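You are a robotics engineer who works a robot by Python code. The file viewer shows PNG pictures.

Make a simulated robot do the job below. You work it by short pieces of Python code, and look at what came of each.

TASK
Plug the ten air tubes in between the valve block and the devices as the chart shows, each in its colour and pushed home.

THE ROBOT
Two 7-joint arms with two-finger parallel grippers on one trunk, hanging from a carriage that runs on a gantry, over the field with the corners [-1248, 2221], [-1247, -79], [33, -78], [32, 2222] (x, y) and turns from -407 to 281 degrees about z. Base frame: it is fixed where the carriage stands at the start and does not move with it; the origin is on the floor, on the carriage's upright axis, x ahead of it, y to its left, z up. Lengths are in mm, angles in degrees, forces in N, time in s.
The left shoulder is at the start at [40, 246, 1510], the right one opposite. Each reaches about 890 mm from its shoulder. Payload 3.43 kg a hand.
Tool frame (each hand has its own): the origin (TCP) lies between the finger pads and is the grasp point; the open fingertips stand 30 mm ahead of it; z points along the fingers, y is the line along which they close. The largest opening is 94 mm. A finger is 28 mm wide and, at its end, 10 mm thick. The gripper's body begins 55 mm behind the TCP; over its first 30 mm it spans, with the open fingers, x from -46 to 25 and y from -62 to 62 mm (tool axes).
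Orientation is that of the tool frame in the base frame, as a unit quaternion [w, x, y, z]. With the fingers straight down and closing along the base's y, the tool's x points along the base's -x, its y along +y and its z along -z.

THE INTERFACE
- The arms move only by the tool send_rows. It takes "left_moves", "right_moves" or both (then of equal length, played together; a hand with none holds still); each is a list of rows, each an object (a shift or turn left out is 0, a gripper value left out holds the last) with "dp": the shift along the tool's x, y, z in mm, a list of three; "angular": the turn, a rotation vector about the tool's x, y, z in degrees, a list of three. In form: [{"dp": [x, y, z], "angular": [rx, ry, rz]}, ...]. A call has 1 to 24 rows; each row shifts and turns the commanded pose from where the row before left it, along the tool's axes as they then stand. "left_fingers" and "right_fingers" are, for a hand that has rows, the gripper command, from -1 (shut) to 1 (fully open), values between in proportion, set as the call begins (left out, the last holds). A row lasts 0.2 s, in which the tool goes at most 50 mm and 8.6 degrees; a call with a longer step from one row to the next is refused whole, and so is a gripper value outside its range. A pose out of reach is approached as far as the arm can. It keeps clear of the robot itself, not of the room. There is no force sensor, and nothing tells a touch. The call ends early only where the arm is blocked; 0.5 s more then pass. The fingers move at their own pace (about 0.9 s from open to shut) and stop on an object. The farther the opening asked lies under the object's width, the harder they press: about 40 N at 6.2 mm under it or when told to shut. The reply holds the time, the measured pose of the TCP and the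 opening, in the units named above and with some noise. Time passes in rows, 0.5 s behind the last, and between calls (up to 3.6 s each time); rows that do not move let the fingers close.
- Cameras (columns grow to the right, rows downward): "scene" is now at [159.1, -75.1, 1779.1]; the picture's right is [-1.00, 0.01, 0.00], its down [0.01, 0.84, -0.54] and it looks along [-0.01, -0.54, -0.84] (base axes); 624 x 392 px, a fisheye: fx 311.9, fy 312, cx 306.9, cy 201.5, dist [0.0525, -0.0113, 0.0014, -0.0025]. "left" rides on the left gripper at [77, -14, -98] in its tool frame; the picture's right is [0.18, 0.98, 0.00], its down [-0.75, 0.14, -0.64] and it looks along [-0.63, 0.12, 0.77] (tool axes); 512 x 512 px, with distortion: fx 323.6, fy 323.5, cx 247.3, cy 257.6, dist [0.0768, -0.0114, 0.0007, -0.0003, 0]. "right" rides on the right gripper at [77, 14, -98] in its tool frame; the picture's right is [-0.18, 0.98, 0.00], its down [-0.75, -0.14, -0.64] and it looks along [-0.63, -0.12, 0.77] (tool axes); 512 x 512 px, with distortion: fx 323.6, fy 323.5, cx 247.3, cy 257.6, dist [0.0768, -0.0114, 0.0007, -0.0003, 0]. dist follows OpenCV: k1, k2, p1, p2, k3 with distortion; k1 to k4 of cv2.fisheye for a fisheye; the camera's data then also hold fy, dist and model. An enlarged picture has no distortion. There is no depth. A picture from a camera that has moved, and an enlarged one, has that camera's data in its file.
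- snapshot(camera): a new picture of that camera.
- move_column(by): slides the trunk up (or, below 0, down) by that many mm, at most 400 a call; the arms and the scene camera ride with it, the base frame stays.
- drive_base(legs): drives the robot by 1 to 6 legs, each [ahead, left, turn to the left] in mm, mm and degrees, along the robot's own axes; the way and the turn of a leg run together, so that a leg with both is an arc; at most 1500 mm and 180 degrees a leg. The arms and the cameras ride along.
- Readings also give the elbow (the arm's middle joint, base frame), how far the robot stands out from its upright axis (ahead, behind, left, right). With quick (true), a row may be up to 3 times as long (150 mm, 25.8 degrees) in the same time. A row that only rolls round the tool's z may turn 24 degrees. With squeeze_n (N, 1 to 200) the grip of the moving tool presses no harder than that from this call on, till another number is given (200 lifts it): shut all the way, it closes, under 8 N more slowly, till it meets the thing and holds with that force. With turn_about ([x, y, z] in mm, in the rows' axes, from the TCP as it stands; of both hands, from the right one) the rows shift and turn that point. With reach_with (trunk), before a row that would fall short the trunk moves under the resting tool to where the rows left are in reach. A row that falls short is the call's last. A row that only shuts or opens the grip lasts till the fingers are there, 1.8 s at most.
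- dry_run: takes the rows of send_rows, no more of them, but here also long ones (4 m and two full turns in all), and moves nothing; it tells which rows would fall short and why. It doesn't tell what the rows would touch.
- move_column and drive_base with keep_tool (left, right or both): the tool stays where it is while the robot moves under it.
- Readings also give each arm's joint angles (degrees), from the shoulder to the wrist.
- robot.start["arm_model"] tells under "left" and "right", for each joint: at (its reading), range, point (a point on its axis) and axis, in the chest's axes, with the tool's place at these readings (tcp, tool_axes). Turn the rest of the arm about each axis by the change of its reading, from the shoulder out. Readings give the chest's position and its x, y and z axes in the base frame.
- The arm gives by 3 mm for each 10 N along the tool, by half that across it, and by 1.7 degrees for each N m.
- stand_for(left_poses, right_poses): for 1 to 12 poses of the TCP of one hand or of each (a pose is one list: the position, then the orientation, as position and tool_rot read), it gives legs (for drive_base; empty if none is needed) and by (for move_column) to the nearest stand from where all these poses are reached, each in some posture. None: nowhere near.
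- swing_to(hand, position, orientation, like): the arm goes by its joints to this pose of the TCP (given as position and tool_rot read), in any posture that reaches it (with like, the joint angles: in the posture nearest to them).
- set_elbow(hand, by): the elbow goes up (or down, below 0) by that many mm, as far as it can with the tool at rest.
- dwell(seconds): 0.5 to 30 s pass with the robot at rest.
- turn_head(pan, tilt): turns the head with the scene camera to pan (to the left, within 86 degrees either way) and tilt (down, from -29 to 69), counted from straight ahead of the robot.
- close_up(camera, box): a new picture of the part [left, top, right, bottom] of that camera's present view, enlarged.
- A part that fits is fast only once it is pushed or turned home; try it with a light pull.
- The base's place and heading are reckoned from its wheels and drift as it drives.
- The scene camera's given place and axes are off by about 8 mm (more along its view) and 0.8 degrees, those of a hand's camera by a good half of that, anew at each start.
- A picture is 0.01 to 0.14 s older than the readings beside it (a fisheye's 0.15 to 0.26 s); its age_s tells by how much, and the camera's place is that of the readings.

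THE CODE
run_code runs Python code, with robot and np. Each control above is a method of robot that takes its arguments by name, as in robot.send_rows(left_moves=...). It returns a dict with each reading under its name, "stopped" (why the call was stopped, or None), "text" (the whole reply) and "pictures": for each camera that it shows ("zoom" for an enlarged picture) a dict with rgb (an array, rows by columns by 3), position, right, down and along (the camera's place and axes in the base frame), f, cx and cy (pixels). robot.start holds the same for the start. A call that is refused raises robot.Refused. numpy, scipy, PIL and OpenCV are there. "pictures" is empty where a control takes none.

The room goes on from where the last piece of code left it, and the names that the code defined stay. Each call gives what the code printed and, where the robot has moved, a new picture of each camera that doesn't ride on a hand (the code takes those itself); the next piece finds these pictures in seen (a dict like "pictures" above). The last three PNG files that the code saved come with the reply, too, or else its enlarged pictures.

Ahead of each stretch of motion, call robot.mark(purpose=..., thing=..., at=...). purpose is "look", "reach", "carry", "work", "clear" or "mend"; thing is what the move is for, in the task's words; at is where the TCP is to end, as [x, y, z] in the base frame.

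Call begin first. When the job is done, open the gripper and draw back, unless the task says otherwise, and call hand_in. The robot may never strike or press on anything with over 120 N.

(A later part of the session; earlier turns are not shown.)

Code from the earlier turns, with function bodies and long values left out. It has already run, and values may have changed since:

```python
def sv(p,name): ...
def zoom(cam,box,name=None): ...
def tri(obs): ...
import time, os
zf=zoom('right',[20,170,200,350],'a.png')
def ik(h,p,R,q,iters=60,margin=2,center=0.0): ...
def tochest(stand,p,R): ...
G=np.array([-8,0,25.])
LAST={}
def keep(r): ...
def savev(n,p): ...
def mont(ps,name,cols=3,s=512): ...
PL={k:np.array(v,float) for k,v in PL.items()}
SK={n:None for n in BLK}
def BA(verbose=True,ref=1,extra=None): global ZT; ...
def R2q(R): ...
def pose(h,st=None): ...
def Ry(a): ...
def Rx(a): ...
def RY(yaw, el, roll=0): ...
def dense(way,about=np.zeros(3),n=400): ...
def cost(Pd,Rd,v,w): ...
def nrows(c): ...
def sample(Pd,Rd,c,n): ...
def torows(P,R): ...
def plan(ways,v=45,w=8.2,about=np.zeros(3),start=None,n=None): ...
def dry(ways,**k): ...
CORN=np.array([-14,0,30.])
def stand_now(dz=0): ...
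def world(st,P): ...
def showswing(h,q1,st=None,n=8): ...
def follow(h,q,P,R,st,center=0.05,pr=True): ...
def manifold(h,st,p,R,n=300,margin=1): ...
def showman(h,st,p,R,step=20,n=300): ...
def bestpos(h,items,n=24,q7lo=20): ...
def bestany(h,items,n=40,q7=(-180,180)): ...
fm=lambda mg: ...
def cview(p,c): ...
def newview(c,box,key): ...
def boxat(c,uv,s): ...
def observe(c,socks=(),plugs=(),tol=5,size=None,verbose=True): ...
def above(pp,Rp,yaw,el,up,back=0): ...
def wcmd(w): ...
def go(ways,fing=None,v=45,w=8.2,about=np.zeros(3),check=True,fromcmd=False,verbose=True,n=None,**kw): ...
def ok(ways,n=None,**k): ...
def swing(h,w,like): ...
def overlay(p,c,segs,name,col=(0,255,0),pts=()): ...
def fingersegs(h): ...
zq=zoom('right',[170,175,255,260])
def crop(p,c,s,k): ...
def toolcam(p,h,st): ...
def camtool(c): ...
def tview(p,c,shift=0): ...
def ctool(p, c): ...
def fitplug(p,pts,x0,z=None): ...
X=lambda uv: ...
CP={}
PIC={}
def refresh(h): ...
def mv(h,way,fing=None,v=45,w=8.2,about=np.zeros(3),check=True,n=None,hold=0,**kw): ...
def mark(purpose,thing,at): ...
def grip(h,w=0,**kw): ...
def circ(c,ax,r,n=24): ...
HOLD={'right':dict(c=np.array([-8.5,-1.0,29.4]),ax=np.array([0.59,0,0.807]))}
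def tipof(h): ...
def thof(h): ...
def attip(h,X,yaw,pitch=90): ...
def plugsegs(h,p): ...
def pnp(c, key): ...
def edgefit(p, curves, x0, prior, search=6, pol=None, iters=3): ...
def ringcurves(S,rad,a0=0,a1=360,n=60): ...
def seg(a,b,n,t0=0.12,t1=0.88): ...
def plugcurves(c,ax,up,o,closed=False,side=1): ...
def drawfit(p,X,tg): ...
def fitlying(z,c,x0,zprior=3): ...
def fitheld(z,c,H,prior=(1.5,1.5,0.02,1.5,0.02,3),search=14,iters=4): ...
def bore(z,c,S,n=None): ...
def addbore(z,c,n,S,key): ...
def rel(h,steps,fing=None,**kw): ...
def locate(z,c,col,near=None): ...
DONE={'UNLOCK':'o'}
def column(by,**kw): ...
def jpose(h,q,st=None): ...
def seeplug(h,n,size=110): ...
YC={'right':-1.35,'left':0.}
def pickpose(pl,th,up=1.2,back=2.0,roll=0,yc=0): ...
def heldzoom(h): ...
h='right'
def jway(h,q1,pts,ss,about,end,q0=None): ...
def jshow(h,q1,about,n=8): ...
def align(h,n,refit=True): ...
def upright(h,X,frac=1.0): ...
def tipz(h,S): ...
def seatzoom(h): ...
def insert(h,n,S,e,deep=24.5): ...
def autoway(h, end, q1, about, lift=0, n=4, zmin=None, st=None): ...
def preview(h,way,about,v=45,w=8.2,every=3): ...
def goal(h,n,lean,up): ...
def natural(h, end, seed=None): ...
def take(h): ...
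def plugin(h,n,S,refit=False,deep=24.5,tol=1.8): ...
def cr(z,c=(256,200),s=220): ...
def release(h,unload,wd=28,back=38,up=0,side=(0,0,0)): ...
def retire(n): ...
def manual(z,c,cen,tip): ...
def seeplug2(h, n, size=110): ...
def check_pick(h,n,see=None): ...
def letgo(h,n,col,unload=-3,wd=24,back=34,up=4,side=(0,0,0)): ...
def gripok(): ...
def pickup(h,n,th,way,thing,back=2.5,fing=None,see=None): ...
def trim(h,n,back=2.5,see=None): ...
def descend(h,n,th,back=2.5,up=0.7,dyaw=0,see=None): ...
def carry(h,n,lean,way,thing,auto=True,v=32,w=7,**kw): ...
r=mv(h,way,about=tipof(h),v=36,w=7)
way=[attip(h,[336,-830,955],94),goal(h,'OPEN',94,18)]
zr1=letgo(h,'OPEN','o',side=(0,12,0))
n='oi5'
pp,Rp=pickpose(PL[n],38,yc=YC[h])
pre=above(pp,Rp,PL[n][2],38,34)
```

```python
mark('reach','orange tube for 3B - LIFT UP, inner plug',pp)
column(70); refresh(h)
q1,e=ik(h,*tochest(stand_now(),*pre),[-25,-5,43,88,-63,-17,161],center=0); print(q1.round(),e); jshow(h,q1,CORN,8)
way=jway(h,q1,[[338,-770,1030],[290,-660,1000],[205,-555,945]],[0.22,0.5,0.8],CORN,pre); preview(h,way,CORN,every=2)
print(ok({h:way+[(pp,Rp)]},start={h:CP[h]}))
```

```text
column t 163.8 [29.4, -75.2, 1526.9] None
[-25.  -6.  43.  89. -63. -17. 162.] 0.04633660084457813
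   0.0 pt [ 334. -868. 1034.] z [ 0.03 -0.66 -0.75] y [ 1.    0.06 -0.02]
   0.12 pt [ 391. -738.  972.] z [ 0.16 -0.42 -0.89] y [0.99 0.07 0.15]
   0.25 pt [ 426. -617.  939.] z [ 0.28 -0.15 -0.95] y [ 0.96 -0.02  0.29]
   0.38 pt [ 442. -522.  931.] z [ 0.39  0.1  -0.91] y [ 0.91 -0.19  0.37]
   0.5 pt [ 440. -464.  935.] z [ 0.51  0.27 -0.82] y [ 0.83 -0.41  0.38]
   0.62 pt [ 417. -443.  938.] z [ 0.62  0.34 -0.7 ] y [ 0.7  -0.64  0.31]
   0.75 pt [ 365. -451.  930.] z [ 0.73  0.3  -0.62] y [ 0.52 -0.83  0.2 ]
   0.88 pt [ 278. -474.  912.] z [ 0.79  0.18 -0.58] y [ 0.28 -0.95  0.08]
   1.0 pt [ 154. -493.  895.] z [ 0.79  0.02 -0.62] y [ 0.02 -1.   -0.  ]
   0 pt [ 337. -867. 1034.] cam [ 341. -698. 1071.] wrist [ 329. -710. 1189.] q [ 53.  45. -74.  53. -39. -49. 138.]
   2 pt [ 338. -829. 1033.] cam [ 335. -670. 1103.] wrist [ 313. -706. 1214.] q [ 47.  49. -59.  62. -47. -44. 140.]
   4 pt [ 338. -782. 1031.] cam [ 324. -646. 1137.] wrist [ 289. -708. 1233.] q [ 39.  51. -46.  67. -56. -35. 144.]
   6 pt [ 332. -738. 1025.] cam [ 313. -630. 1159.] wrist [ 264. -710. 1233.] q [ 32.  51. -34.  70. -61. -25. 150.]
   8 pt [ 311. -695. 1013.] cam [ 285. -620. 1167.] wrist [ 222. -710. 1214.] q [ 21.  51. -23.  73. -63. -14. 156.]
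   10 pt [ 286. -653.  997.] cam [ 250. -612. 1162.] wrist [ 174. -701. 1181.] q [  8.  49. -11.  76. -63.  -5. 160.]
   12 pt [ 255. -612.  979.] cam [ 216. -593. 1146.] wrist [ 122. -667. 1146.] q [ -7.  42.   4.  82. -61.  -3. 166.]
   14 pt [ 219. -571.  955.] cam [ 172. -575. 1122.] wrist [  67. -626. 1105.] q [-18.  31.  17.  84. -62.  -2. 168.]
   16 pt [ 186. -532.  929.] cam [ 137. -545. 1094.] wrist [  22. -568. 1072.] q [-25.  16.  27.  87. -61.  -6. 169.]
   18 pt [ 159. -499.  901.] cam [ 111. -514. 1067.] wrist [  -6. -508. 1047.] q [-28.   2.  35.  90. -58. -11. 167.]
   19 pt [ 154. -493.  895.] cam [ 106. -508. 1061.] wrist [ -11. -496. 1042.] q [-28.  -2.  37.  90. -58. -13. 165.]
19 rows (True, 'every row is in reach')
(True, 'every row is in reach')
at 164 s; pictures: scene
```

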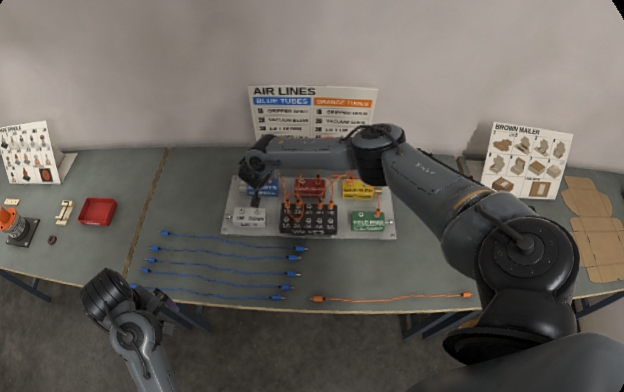

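```python
way=jway(h,q1,[[346,-765,1032],[303,-645,1003],[208,-548,945]],[0.22,0.5,0.8],CORN,pre)
g=pickup(h,n,38,way,'orange tube for 3B - LIFT UP, inner plug')
if g:
    end=goal(h,'UP',110,18); q1=natural(h,end,[30,30,-20,50,-15,-50,70])
    p,R=refresh(h); tip0=p+R@tipof(h)
    way=jway(h,q1,[tip0+[14,-6,42],[300,-560,955],[395,-690,958]],[0.1,0.45,0.82],tipof(h),end)
    preview(h,way,tipof(h),v=34,w=7,every=2)
zs=zoom('scene',[220,120,400,300],'b.png')
```

```text
right 19 rows t=168.1 err [-4.7 -0.6 -0.2] [-0.08 -0.18  0.07] cam-read [ 0.3 -0.6 -0.3] w 24.6 q [-33, 7, 27, 90, -48, -5, 172]
oi5 at [ 154.  -491.4] yaw 1.3 z edge 868.2 fit 0.98
right 6 rows t=169.4 err [ 2.2 -0.4 -0.8] [-0.16 -0.19  0.07] cam-read [ 0.5 -0.4  0.5] w 24.6 q [-27, 2, 32, 80, -53, -7, 162]
oi5 at [ 153.7 -491.7] yaw 1.3 0.0 | z table 867.1 mask 865.2 edge 866.7 fit 0.72 0.9
corner vs plug: along -0.1 side -0.4 below axis 6.1 yaw off 0.1
right 2 rows t=169.8 err [-0.1  1.2  1.2] [-0.05 -0.07 -0.14] cam-read [ 1.3 -1.3  0.8] w 24.6 q [-27, 2, 32, 81, -53, -7, 162]
oi5 at [ 154.5 -491. ] yaw 1.1 1.1 | z table 867.1 mask 866.7 edge 869.1 fit 0.6 0.9
corner vs plug: along -2.9 side 0.6 below axis 6.3 yaw off 0.1
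grip t 170.6 w 14.4 moved [ 0.2 -0.1  0.1] None
held {'c': array([-7.35, -1.15, 28.5 ]), 'ax': array([ 0.61, -0.01,  0.79])} [ 0.19  0.2  -0.    0.31  0.    0.46] 0.61
posture [ 30.  25. -33.  51.  -1. -52.  70.] margin 48.0
   0 pt [ 184. -490.  868.] cam [ 103. -506. 1027.] wrist [ -14. -495. 1007.] q [-26.   1.  35.  80. -55.  -8. 160.]
   2 pt [ 196. -495.  907.] cam [ 122. -501. 1070.] wrist [   4. -507. 1054.] q [-26.  -0.  36.  90. -59. -16. 157.]
   4 pt [ 219. -507.  928.] cam [ 155. -496. 1095.] wrist [  40. -523. 1089.] q [-24.   1.  34.  96. -59. -24. 152.]
   6 pt [ 251. -525.  944.] cam [ 194. -495. 1111.] wrist [  84. -540. 1118.] q [-20.   4.  31.  98. -58. -32. 145.]
   8 pt [ 284. -547.  953.] cam [ 231. -498. 1117.] wrist [ 130. -557. 1139.] q [-14.   8.  26.  97. -56. -39. 137.]
   10 pt [ 313. -572.  956.] cam [ 264. -503. 1114.] wrist [ 174. -570. 1154.] q [ -9.  11.  21.  95. -52. -46. 127.]
   12 pt [ 341. -603.  957.] cam [ 297. -513. 1106.] wrist [ 221. -583. 1166.] q [ -3.  14.  14.  91. -44. -52. 116.]
   14 pt [ 367. -639.  958.] cam [ 325. -530. 1094.] wrist [ 265. -596. 1173.] q [  4.  20.   5.  85. -35. -56. 105.]
   16 pt [ 389. -678.  958.] cam [ 346. -552. 1078.] wrist [ 302. -610. 1173.] q [ 11.  25.  -7.  78. -25. -56.  95.]
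   18 pt [ 407. -719.  953.] cam [ 365. -578. 1055.] wrist [ 339. -621. 1163.] q [ 20.  28. -21.  69. -15. -56.  86.]
   20 pt [ 418. -758.  940.] cam [ 378. -605. 1024.] wrist [ 369. -632. 1140.] q [ 30.  28. -34.  55.  -6. -53.  78.]
   21 pt [ 420. -767.  937.] cam [ 380. -612. 1018.] wrist [ 374. -635. 1134.] q [ 32.  27. -37.  51.  -5. -52.  77.]
21 rows (True, 'every row is in reach')
at 171 s; pictures: scene, a.png, b.png
```

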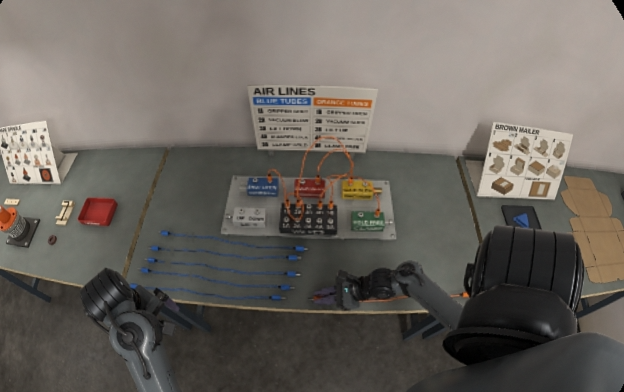

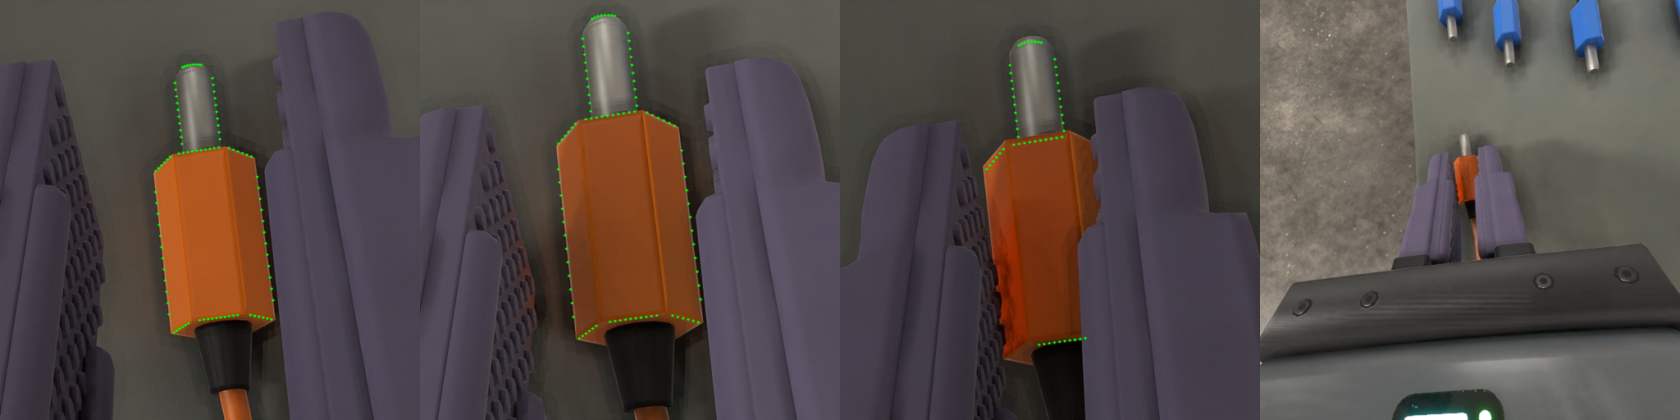

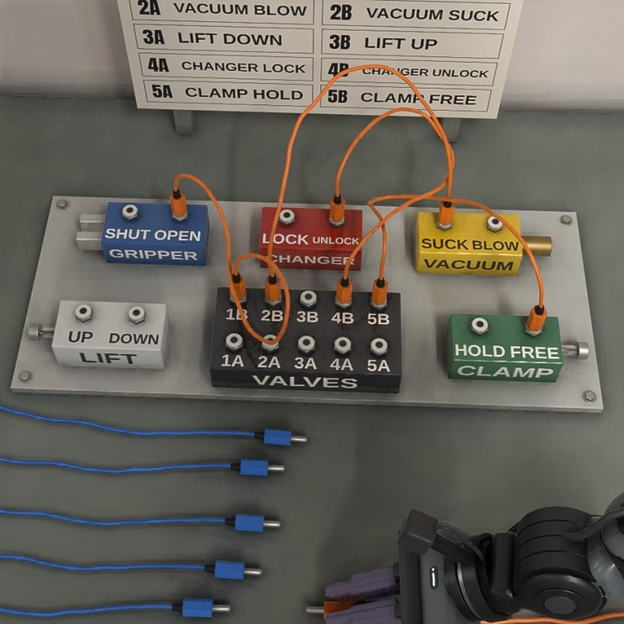

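```python
_fitheld=fitheld
def fitheld(z,c,H,prior=(1.5,1.5,0.02,1.5,0.02,3),search=14,iters=4):
    best=None
    for da,sr in ((0,search),(0,5),(0.7,5),(-0.7,5),(1.4,5),(-1.4,5)):
        Hh=dict(c=H['c']+da*H['ax'],ax=H['ax']); o=_fitheld(z,c,Hh,prior,sr,iters); o[1][0]+=da
        if best is None or o[2]>best[2]+0.02: best=o
        if best[2]>0.82: break
    return best
z=heldzoom(h); H2,x,fr,im=fitheld(z,'R',HOLD[h]); print(H2,x,fr)
H3,x3,fr3,im3=fitheld(z,'R',H2,prior=(1.5,1.5,0.02,1.5,5,3)); print(H3,x3,fr3)
mont([im,im3],'a.png',cols=2)
```

```text
{'c': array([-6.87, -1.3 , 29.12]), 'ax': array([0.61, 0.  , 0.79])} [ 0.79 -0.15 -0.   -0.39  0.    0.61] 0.8148148148148148
{'c': array([-6.92, -1.33, 29.05]), 'ax': array([0.62, 0.  , 0.78])} [-0.09 -0.03 -0.   -0.11  0.64 -0.15] 0.8888888888888888
at 171 s; pictures: a.png
```

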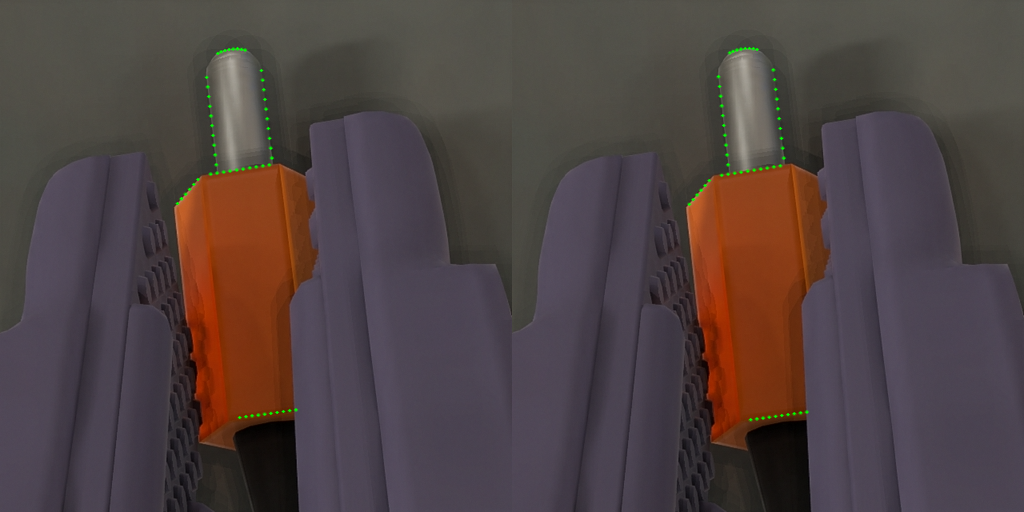

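```python
HOLD[h]=H2
p,R=refresh(h); tip0=p+R@tipof(h); end=goal(h,'UP',110,18)
way=jway(h,q1,[tip0+[14,-6,42],[300,-560,965],[395,-690,968]],[0.1,0.45,0.82],tipof(h),end)
good=carry(h,'UP',110,way,'orange tube plug to LIFT UP',v=34)
zs=zoom('scene',[220,140,400,320],'b.png')
```

```text
right 21 rows t=175.3 err [ 0.3  0.9 -2.4] [0.39 0.42 0.16] cam-read [0.6 0.6 0.7] w 14.4 q [35, 30, -44, 50, -11, -51, 87]
held change [ 0.06  0.17 -0.   -0.23  0.    1.06] 0.81
Rv27 [('UP', [-1.0, 0.1]), ('DOWN', [-1.5, 0.0])]
shift [-1.33  1.28  0.81] [0.02 0.12 0.08] res 0.18 | tip-socket [ 1.58  0.06 14.49] axis [-0.    0.01 -1.  ]
right 2 rows t=176.0 err [ 1.4 -0.7 -0.4] [-0.08 -0.01 -0.01] cam-read [ 0.5 -0.2  0.9] w 14.4 q [35, 28, -45, 48, -9, -49, 86]
held change [-0.03  0.12 -0.    0.41  0.    2.58] 0.72
Rv28 [('UP', [0.1, 0.5]), ('DOWN', [-0.0, 0.6])]
shift [-0.01  1.03  0.27] [0.02 0.12 0.07] res 0.45 | tip-socket [ 0.05 -0.39  3.65] axis [-0.  0. -1.]
t=177.3 asked [ -0.    0.4 -11.1] cam [-0.9  0.4 -8.8] read [-1.6 -1.1 -8.7] rot [-0.28  0.06 -0.15] w 14.4 None
entered [-1.   -0.26 -5.  ]
t=178.5 asked [  0.   0. -17.] cam [  0.6  -0.8 -10.9] read [  1.9   0.3 -11.1] rot [-0.36 -0.22 -0.21] w 14.4 None
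pushed [ -0.31  -1.36 -15.69]
t=179.5 asked [ 0.  0. 12.] cam [1.  0.3 0.6] read [-1.6  1.2  0.9] rot [0.69 0.17 0.54] w 14.4 None
pulled [  0.81  -0.4  -15.38]
at 180 s; pictures: scene, c.png, a.png, b.png
```

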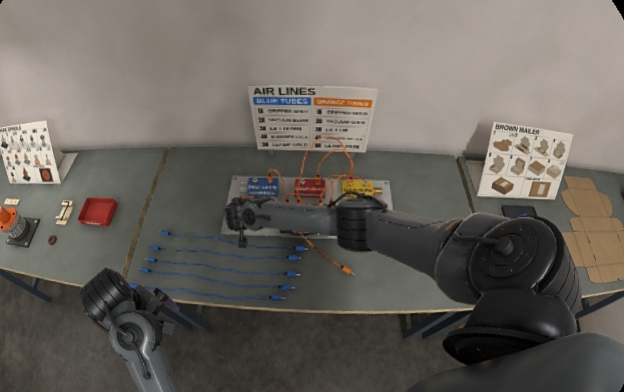

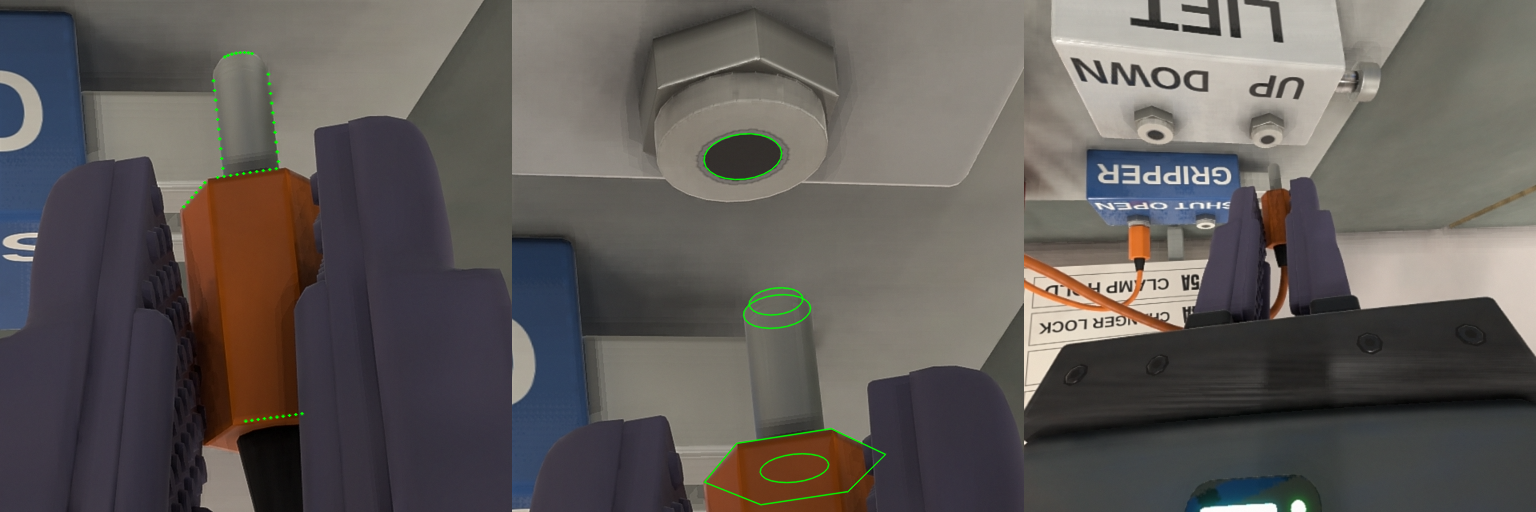

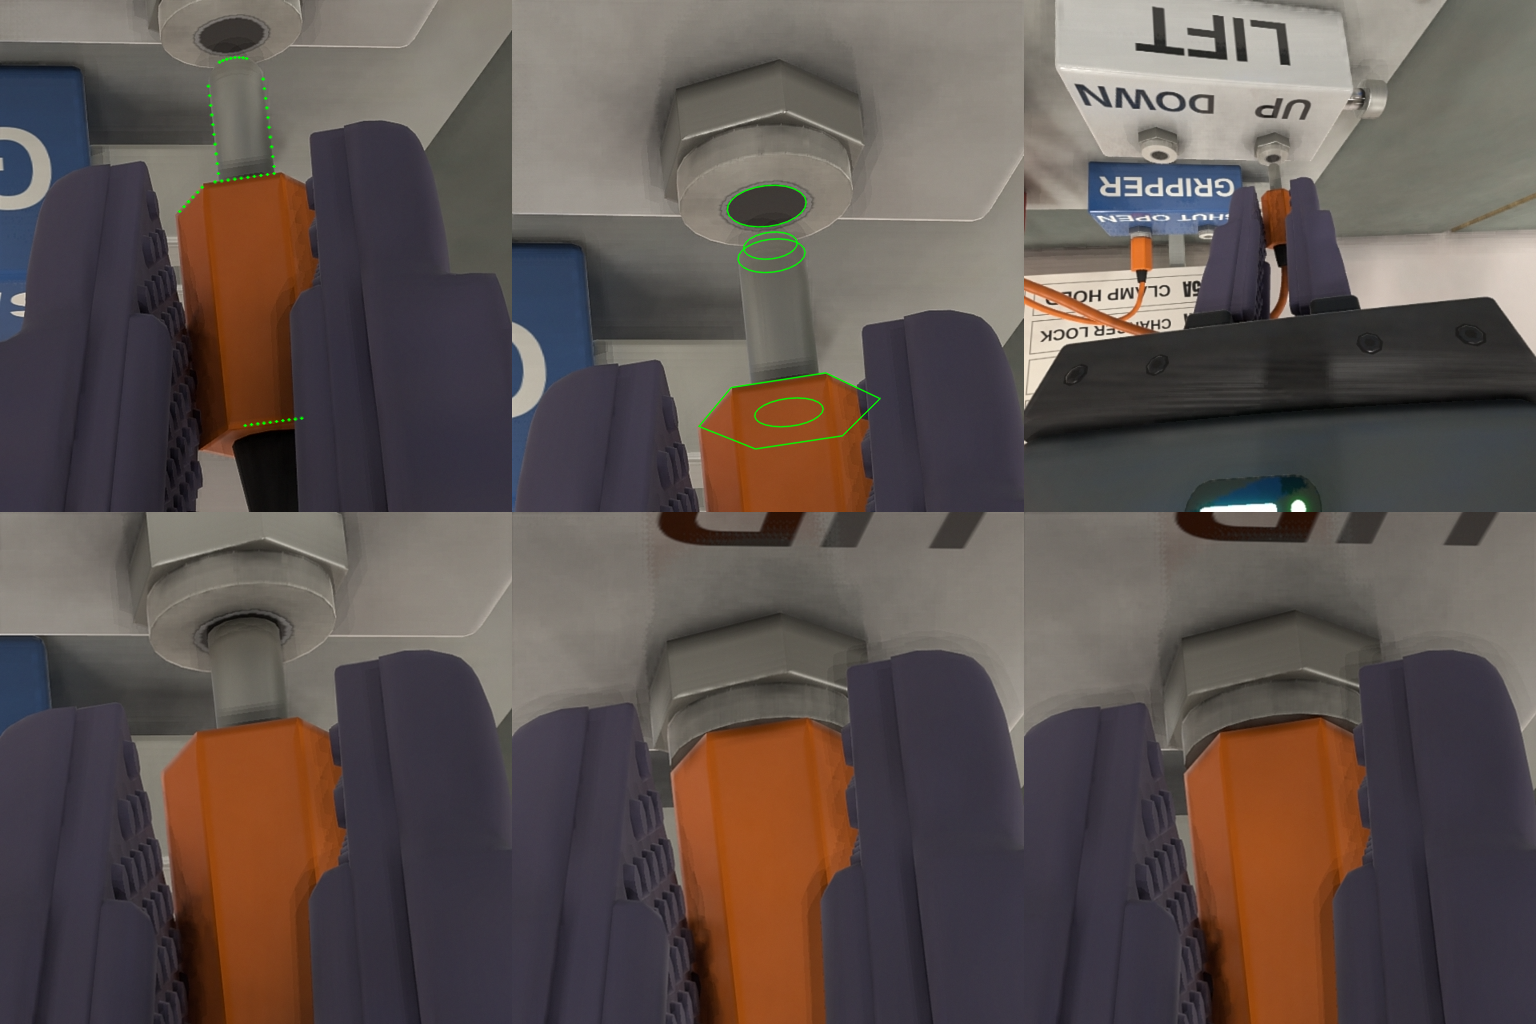

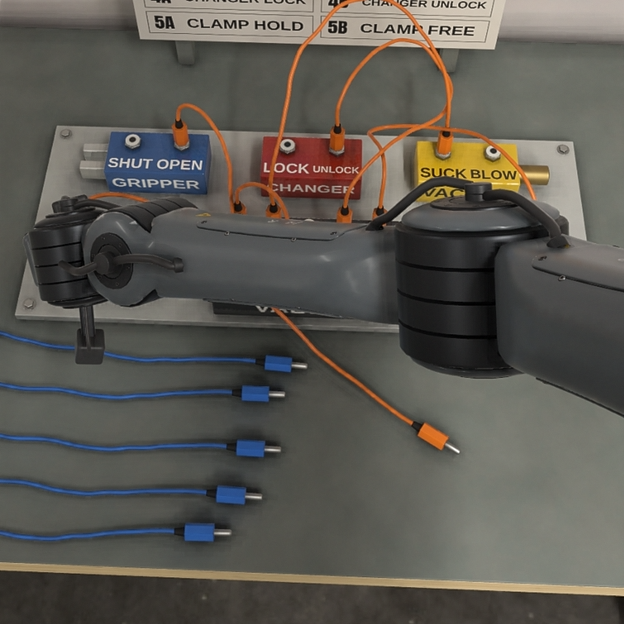

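```python
zr1=letgo(h,'UP','o',side=(-4,10,0))
zo=zoom('scene',[315,235,380,300]); o=locate(zo,'S','o',near=np.array([60,-587.])); print(o); PL['oo5']=o[0][0]
zLf=zoom('left',[315,195,400,280]); zLg=zoom('left',[80,155,165,240]); wL0=LAST['left_width']
mont([zr1,zo,zLf,zLg],'a.png',cols=4,s=420)
print('right arm here',fm(bestany('right',[((30,-75,hd,zc),*pickpose(PL['oo5'],42)) for hd in (-26,-10) for zc in (1500,1530,1560)],n=40)[0]))
outs=[(525,-690,3),(590,-660,8),(615,-615,15),(545,-600,18),(460,-585,22),(365,-600,25)]
socks=[('3B',80),('LOCK',80),('BLOW',70),('BLOW',90),('SHUT',50),('SHUT',80),('DOWN',80),('HOLD',75),('1A',80),('5A',80)]
for hd in (-122,-132,-142,-152):
    for zc in (1470,1500,1527):
        st=(30,-75,hd,zc)
        m0,_=bestpos('left',[(st,*pickpose(PL[k],38)) for k in ('bi1','bi3','bi5')],n=14)
        m3,_=bestany('left',[(st,*pickpose(PL['oo5'],40))],n=40,q7=(20,180))
        m1,_=bestany('left',[(st,*pickpose(p_,38)) for p_ in outs],n=20,q7=(-130,130))
        m2,_=bestany('left',[(st,SK[k]+[0,0,15]-RY(l,127)@G,RY(l,127)) for k,l in socks],n=8)
        print(hd,zc,'oo5',fm(m3),'inner',fm(m0),'outer',fm(m1),'sock',fm(m2))
```

```text
released t 181.2 [-13.1  29.3  30.3] w 24.4 None
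[(array([  66.8 , -588.9 ,  148.53]), np.float64(0.26), array([ 38., 207.]))]
right arm here 6/15/20/12/14/21
-122 1470 oo5 11 inner 16/11/12 outer 37/37/39/29/16/8 sock 60/55/40/39/-/42/61/62/50/51
-122 1500 oo5 15 inner 19/15/16 outer 32/26/32/34/26/17 sock 57/48/32/26/-/32/51/67/48/56
-122 1527 oo5 24 inner 20/16/17 outer -/-/-/32/31/26 sock 62/38/8/-/-/8/57/66/61/61
-132 1470 oo5 11 inner 12/12/13 outer 37/42/42/31/16/8 sock 54/63/56/29/8/50/52/54/47/45
-132 1500 oo5 12 inner 10/14/17 outer 40/33/36/22/25/6 sock 59/58/49/47/-/40/56/59/48/50
-132 1527 oo5 19 inner 19/17/18 outer 24/-/15/38/31/26 sock 64/50/40/38/-/29/44/64/58/11
-142 1470 oo5 13 inner 13/13/14 outer 41/43/41/31/20/9 sock 47/50/63/50/13/45/42/48/25/41
-142 1500 oo5 13 inner 14/15/16 outer 38/27/32/36/28/14 sock 50/36/60/33/-/43/43/53/16/36
-142 1527 oo5 14 inner 20/17/19 outer 30/-/8/29/32/25 sock 49/53/52/51/-/32/45/58/30/51
-152 1470 oo5 13 inner 13/11/11 outer 44/38/32/38/26/17 sock 37/38/51/36/-/27/33/43/26/39
-152 1500 oo5 14 inner 12/16/15 outer 37/26/27/41/32/19 sock 39/39/50/53/-/33/32/42/39/30
-152 1527 oo5 14 inner 9/19/19 outer 27/-/-/36/38/26 sock 39/44/54/47/-/25/36/37/39/44
at 181 s; pictures: scene, a.png
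```

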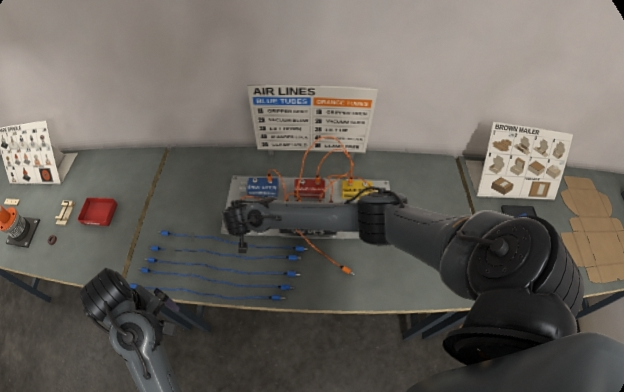

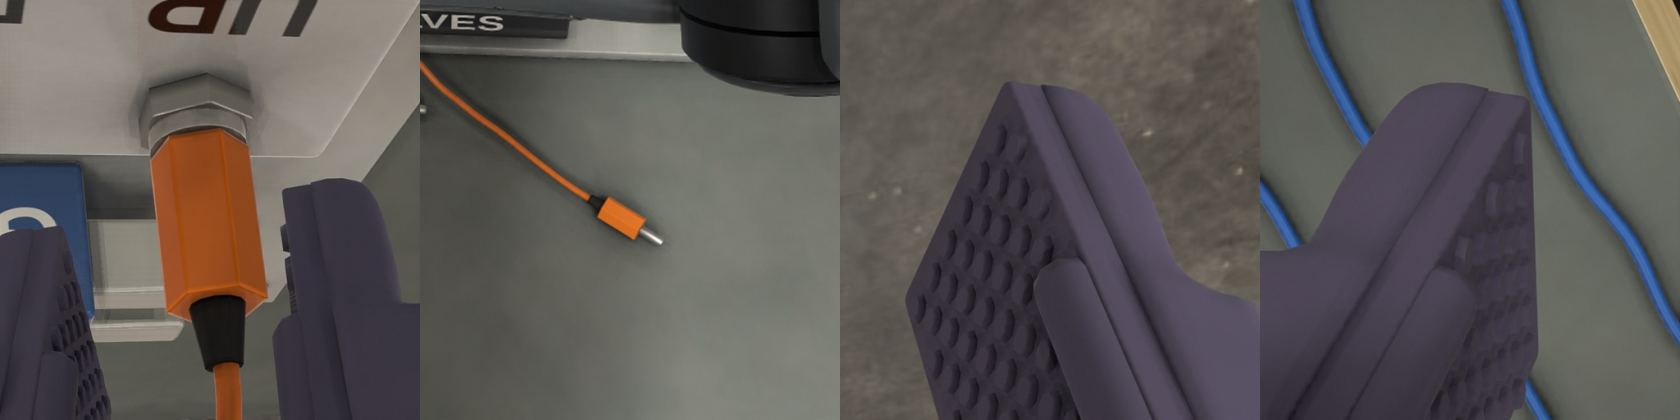

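```python
n='oo5'
pp,Rp=pickpose(PL[n],42,yc=YC[h]); pre=above(pp,Rp,PL[n][2],42,32)
showman(h,stand_now(),pp,Rp,step=25); print(); showman(h,stand_now(),*pre,step=25); print(LAST['right_joint angles'])
```

```text
[  25.   13.   -1.   21.   56. -100.  -65.] m 15 elbow [  75. -457. 1245.]
    [  15.   15.    1.   40.   34. -107.  -44.] m 8 elbow [  22. -445. 1223.]
    [  13.   15.    4.   43.   25. -108.  -36.] m 7 elbow [  13. -442. 1220.]
    [  13.   15.   19.   44.  -20. -108.    1.] m 7 elbow [   7. -444. 1220.]
    [ 25.  22.  18.  19. -58. -98.  36.] m 17 elbow [  43. -504. 1261.]

    [  58.   15.  145.   38.   65.   52. -143.] m 2 elbow [ 144. -521. 1336.]
    [  54.   17.  143.   30.   72.   51. -135.] m 4 elbow [ 126. -524. 1323.]
    [ 34.  13.   1.   8.  79. -95. -88.] m 5 elbow [ 117. -473. 1275.]
    [  29.   14.  -11.   16.   79. -108.  -86.] m 5 elbow [  91. -464. 1256.]
    [  29.   23.   24.   14.  -79. -105.   55.] m 5 elbow [  50. -520. 1276.]
    [  52.   21. -142.   24.  -76.   52.   98.] m 5 elbow [ 125. -512. 1311.]
[30.5, 32.2, -44.9, 59.9, -10.6, -55.7, 90.2]
at 181 s; pictures: none, as the robot has not moved
```

```python
p,R=refresh(h); park=(np.array([215,-555,1100.]),RY(110,112))
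mark('clear','right hand away from the board',park[0])
r=mv(h,[(np.array([385,-660,1020.]),RY(110,122)),park],fing=60)
if r:
    mark('reach','orange tube 3B - LIFT UP, free plug',pp)
    hd=LAST['robot x, y, heading'][2]
    r=keep(robot.drive_base(legs=[[0,0,-128-hd]])); print(r['stopped'])
    r=keep(robot.turn_head(pan=52,tilt=55)); print(r['text'])
    refresh('left'); sv(PIC['left'],'a.png')
```

```text
right 8 rows t=183.2 err [-0.1  0.6 -1.8] [ 0.18 -0.31 -0.03] cam-read [ 2.6  0.4 -0.6] w 60.5 q [-13, 5, 17, 122, -50, -92, 80]
None
t: 190.0
left_position: [-308.9, -482.9, 1171.9]
left_tool_rot: [-0.001, 0.898, 0.44, 0.0]
left_width: 94.1
left_joint angles: [31.3, -12.1, -31.8, 77.7, 19.5, -111.5, 14.9]
left_elbow: [11.7, -353.1, 1266.9]
right_position: [-477.0, -153.9, 1098.4]
right_tool_rot: [0.015, 0.979, 0.068, -0.189]
right_width: 60.5
right_joint angles: [-13.2, 5.3, 17.1, 122.0, -49.9, -92.3, 79.7]
right_elbow: [-194.0, 108.6, 1196.1]
trunk travel left (down, up): [-683.0, 98.0]
robot x, y, heading: [29.5, -73.2, -127.6]
stands out: [578.0, 94.0, 314.0, 411.0]
chest position: [29.4, -73.8, 1530.4]
chest axes: [[-0.613, -0.7901, 0.0], [0.7901, -0.613, 0.0], [0.0, 0.0, 1.0]]
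head pan, tilt: [51.9, 55.1]
at 190 s; pictures: scene, a.png
```

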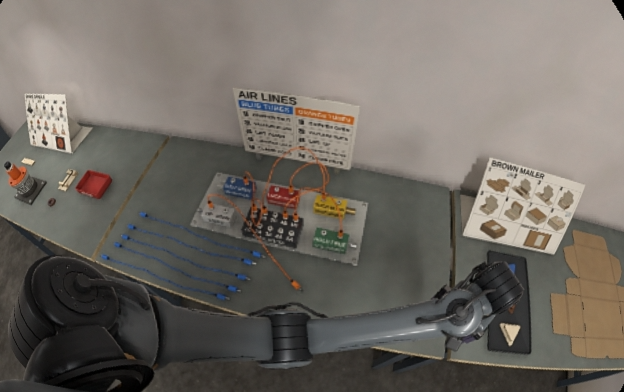

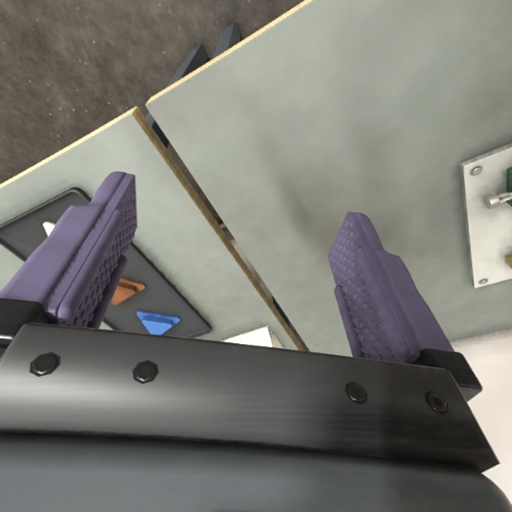

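```python
STAND=3
import inspect
def freesocks(): return [k for k in SK if k not in DONE]
f,vs=observe('S',freesocks(),(),tol=7,size=70)
zs=savev('tubesA',zoom('scene',[205,135,365,295],'b.png'))
src_prior=(np.array([.5,.5,.5,.1,.1,.1]),np.array([.3,.3,.3,.06,.06,.06]))
def loosen(x,blocks,Hh,gr):
    # hand views are good to about 0.7 mm, not 0.3
    for k,sl in blocks.items():
        if isinstance(k,tuple) and k[0]=='k' and k[1][0]!='S':
            for i in range(sl.start,sl.start+3):
                d=1/0.7**2-1/0.3**2; Hh[i,i]+=d; gr[i]+=d*x[i]
SK_old={k:v.copy() for k,v in SK.items()}
t0=time.time(); x,sd,blocks=BA(ref=3,extra=loosen); print(time.time()-t0)
for k in SK: print(k,SK[k],(SK[k]-SK_old[k]).round(1))
for a,b in (((348.5,84.3),(242.2,85.5)),): print(tri([(tview(zf,'R',30.75),a),(tview(zq,'R'),b)]))
```

```text
Sv29 [('1A', [1.0, 1.0]), ('2A', [0.9, 0.7]), ('3A', [0.9, 0.7]), ('3B', [1.0, 0.7]), ('DOWN', [0.8, 0.8]), ('4A', [0.9, 0.6]), ('LOCK', [1.1, 0.8]), ('SHUT', [1.0, 0.8]), ('5A', [1.0, 0.6]), ('HOLD', [1.0, 0.6]), ('BLOW', [1.3, 0.7])]
it 13 {'Rv14_75': 0.77, 'Rv21_110': 1.0, 'Rv21_112': 1.18, 'Rv6_45': 0.97}
S [-1.56  2.99  5.48  0.   -0.15 -0.22] [0.94 1.23 1.   0.08 0.07 0.06]
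L [ 3.66 -5.22 -4.92 -0.63  0.14 -0.24] [0.9  0.85 0.89 0.07 0.08 0.08]
R [-2.78  1.56 -5.27 -0.09 -0.1  -0.41] [0.34 0.41 0.45 0.03 0.03 0.04]
stands {0: array([-0.65,  0.13, -0.  ]), 1: array([-0.41,  0.58,  0.08]), 2: array([0.13, 0.27, 0.07])}
table,L,R [860.33  25.92   7.95] [0.49 0.05 0.01]
z {'C': (np.float64(918.72), np.float64(0.52)), 'G': (np.float64(918.76), np.float64(0.52)), 'K': (np.float64(918.74), np.float64(0.52)), 'L': (np.float64(918.9), np.float64(0.48)), 'U': (np.float64(918.89), np.float64(0.63)), 'V': (np.float64(918.85), np.float64(0.47))}
14.529177188873291
1A [ 265.85 -737.97  918.85] [0.6 0.7 0. ]
2A [ 229.89 -738.07  918.85] [0.6 0.7 0. ]
3A [ 193.91 -738.15  918.85] [0.7 0.6 0. ]
4A [ 157.89 -738.2   918.85] [0.8 0.6 0. ]
5A [ 121.91 -738.25  918.85] [0.9 0.6 0. ]
1B [ 266.   -792.04  918.85] [0.6 0.8 0. ]
2B [ 230.   -792.11  918.85] [0.7 0.8 0. ]
3B [ 194.03 -792.22  918.85] [0.8 0.7 0. ]
4B [ 158.   -792.12  918.85] [0.9 0.7 0. ]
5B [ 122.02 -792.18  918.85] [0.9 0.7 0. ]
LOCK [ 221.12 -896.26  918.72] [ 0.8  0.9 -0. ]
UNLOCK [ 167.25 -896.27  918.72] [ 1.   0.9 -0. ]
SHUT [ 391.14 -895.79  918.76] [ 0.6  1.1 -0.1]
OPEN [ 337.18 -896.05  918.76] [ 0.7  0.9 -0.1]
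SUCK [  51.28 -896.43  918.89] [1.3 1.4 0.6]
BLOW [  -2.76 -896.49  918.89] [1.4 1.3 0.6]
UP [ 420.87 -765.72  918.9 ] [0.4 0.9 0. ]
DOWN [ 366.83 -765.72  918.9 ] [0.4 0.9 0. ]
HOLD [  21.01 -766.58  918.74] [ 1.1  0.5 -0. ]
FREE [ -32.98 -766.68  918.74] [ 1.2  0.4 -0. ]
(array([ 13.25, -18.24,  29.09]), [0.001436974509225321, 0.0014369745092167176])
at 190 s; pictures: b.png
```

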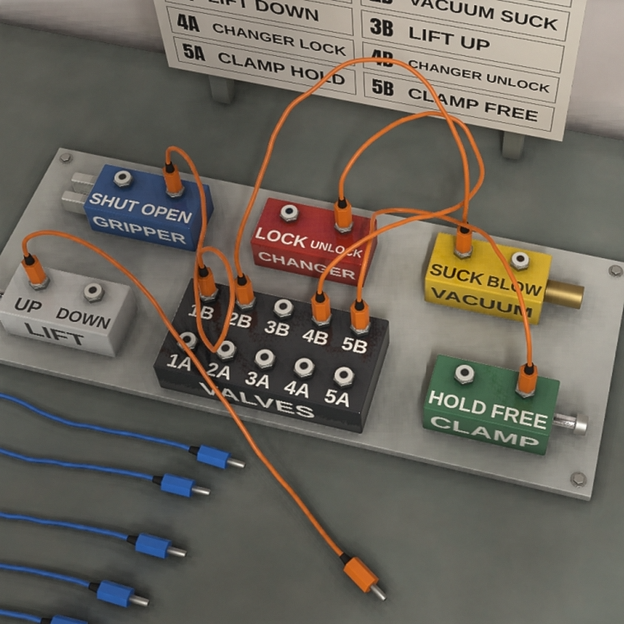

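```python
import inspect, types
h='left'
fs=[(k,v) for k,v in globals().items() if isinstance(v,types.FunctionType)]
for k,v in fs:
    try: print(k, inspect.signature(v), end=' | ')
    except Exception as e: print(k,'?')
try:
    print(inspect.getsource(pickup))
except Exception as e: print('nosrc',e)
print(DONE, PL, SK.keys())
z=zoom('scene',[130,60,500,330],'a.png')
```

```text
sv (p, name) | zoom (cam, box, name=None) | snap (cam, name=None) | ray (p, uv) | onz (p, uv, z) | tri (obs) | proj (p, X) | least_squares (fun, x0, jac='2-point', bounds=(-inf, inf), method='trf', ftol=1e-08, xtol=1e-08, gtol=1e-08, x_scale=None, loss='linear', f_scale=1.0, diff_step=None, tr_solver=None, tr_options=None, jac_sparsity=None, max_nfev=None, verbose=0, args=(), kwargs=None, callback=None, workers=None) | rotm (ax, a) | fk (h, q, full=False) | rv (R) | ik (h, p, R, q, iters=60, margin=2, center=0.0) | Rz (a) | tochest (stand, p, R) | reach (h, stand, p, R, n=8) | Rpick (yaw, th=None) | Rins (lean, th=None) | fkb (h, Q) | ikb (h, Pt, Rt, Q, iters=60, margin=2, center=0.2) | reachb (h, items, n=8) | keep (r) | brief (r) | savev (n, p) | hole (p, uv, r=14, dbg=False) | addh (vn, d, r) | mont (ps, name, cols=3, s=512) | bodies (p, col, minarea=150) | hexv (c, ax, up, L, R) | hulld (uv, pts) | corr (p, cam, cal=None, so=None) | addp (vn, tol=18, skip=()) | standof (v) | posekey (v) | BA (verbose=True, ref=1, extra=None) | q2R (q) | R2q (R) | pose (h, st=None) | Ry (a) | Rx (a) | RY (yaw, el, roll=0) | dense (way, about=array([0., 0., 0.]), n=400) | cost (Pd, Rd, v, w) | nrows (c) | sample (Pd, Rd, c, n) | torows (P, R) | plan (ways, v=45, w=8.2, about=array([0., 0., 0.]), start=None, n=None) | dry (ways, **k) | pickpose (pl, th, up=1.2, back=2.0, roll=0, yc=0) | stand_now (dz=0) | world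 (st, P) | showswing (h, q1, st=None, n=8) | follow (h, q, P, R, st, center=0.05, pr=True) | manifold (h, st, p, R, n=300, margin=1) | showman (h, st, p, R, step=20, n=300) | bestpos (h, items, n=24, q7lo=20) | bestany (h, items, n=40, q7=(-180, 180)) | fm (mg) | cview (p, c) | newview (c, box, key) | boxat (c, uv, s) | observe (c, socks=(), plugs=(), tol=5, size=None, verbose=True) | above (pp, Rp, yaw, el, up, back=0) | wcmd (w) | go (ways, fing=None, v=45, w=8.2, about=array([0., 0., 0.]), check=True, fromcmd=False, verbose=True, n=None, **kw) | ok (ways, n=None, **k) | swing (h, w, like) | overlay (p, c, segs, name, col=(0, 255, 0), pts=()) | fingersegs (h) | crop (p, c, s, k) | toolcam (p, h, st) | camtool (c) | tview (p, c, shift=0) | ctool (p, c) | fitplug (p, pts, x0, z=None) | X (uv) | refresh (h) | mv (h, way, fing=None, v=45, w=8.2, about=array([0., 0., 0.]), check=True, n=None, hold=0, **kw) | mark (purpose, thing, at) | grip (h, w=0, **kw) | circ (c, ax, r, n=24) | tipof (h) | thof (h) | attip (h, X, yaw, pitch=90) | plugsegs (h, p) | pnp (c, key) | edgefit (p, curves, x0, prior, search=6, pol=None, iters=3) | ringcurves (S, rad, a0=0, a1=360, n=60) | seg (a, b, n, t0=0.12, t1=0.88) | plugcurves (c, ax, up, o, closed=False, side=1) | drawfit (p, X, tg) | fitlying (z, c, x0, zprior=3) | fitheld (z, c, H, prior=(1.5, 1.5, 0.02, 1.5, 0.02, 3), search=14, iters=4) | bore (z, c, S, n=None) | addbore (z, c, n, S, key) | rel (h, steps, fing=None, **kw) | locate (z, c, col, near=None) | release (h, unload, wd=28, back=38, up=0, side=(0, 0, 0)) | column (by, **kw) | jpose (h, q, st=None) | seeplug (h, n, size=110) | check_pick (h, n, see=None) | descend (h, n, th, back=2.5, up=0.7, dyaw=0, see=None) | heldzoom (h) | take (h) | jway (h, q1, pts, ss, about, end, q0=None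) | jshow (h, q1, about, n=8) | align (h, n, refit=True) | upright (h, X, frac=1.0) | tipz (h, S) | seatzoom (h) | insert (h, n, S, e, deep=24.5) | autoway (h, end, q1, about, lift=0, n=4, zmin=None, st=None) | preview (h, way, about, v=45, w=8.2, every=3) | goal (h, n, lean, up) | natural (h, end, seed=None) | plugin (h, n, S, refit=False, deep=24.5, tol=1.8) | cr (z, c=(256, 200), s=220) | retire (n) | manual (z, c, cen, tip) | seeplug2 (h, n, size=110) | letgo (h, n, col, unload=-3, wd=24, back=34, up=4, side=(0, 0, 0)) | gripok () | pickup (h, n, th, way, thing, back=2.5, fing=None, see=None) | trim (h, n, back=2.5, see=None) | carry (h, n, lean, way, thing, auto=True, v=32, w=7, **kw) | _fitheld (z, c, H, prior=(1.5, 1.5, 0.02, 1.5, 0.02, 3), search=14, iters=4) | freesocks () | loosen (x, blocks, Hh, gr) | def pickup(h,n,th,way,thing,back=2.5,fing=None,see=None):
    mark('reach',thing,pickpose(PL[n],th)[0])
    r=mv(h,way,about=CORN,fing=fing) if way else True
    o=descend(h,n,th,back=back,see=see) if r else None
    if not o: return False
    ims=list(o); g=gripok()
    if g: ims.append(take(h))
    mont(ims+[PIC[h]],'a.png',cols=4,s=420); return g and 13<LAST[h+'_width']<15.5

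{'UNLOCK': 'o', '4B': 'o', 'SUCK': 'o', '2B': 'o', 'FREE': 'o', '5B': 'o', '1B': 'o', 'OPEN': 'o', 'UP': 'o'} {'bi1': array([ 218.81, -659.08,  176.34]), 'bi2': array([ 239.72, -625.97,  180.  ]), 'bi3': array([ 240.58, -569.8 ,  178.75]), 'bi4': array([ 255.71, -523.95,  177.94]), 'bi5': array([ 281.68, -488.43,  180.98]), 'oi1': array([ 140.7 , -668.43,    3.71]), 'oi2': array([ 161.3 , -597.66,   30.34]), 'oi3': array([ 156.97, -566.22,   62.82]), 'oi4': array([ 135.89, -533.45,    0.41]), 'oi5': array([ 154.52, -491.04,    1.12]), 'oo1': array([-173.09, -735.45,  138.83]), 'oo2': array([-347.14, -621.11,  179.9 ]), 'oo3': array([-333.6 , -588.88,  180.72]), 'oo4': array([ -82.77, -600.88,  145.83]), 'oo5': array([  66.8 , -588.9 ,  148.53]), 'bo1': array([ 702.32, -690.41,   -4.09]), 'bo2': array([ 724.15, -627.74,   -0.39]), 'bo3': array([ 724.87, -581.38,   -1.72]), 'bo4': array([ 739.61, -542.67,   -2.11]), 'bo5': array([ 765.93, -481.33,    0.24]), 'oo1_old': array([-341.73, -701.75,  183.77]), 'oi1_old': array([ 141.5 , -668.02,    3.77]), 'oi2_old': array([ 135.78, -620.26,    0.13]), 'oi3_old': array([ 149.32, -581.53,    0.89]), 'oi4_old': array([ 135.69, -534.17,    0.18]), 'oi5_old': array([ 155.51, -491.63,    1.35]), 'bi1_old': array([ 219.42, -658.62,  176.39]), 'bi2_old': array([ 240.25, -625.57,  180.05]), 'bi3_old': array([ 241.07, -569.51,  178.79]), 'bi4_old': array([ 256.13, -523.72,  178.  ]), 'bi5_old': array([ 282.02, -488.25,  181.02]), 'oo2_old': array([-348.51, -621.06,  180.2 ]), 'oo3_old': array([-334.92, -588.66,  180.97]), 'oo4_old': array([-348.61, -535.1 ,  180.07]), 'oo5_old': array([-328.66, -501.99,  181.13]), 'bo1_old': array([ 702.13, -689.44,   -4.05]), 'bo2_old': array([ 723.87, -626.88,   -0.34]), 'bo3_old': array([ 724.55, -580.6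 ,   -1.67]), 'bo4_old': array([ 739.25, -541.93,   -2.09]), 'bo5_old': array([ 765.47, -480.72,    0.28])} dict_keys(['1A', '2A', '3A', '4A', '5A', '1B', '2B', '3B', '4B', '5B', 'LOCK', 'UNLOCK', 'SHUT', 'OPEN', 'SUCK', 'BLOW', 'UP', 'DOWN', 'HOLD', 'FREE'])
at 190 s; pictures: a.png
```

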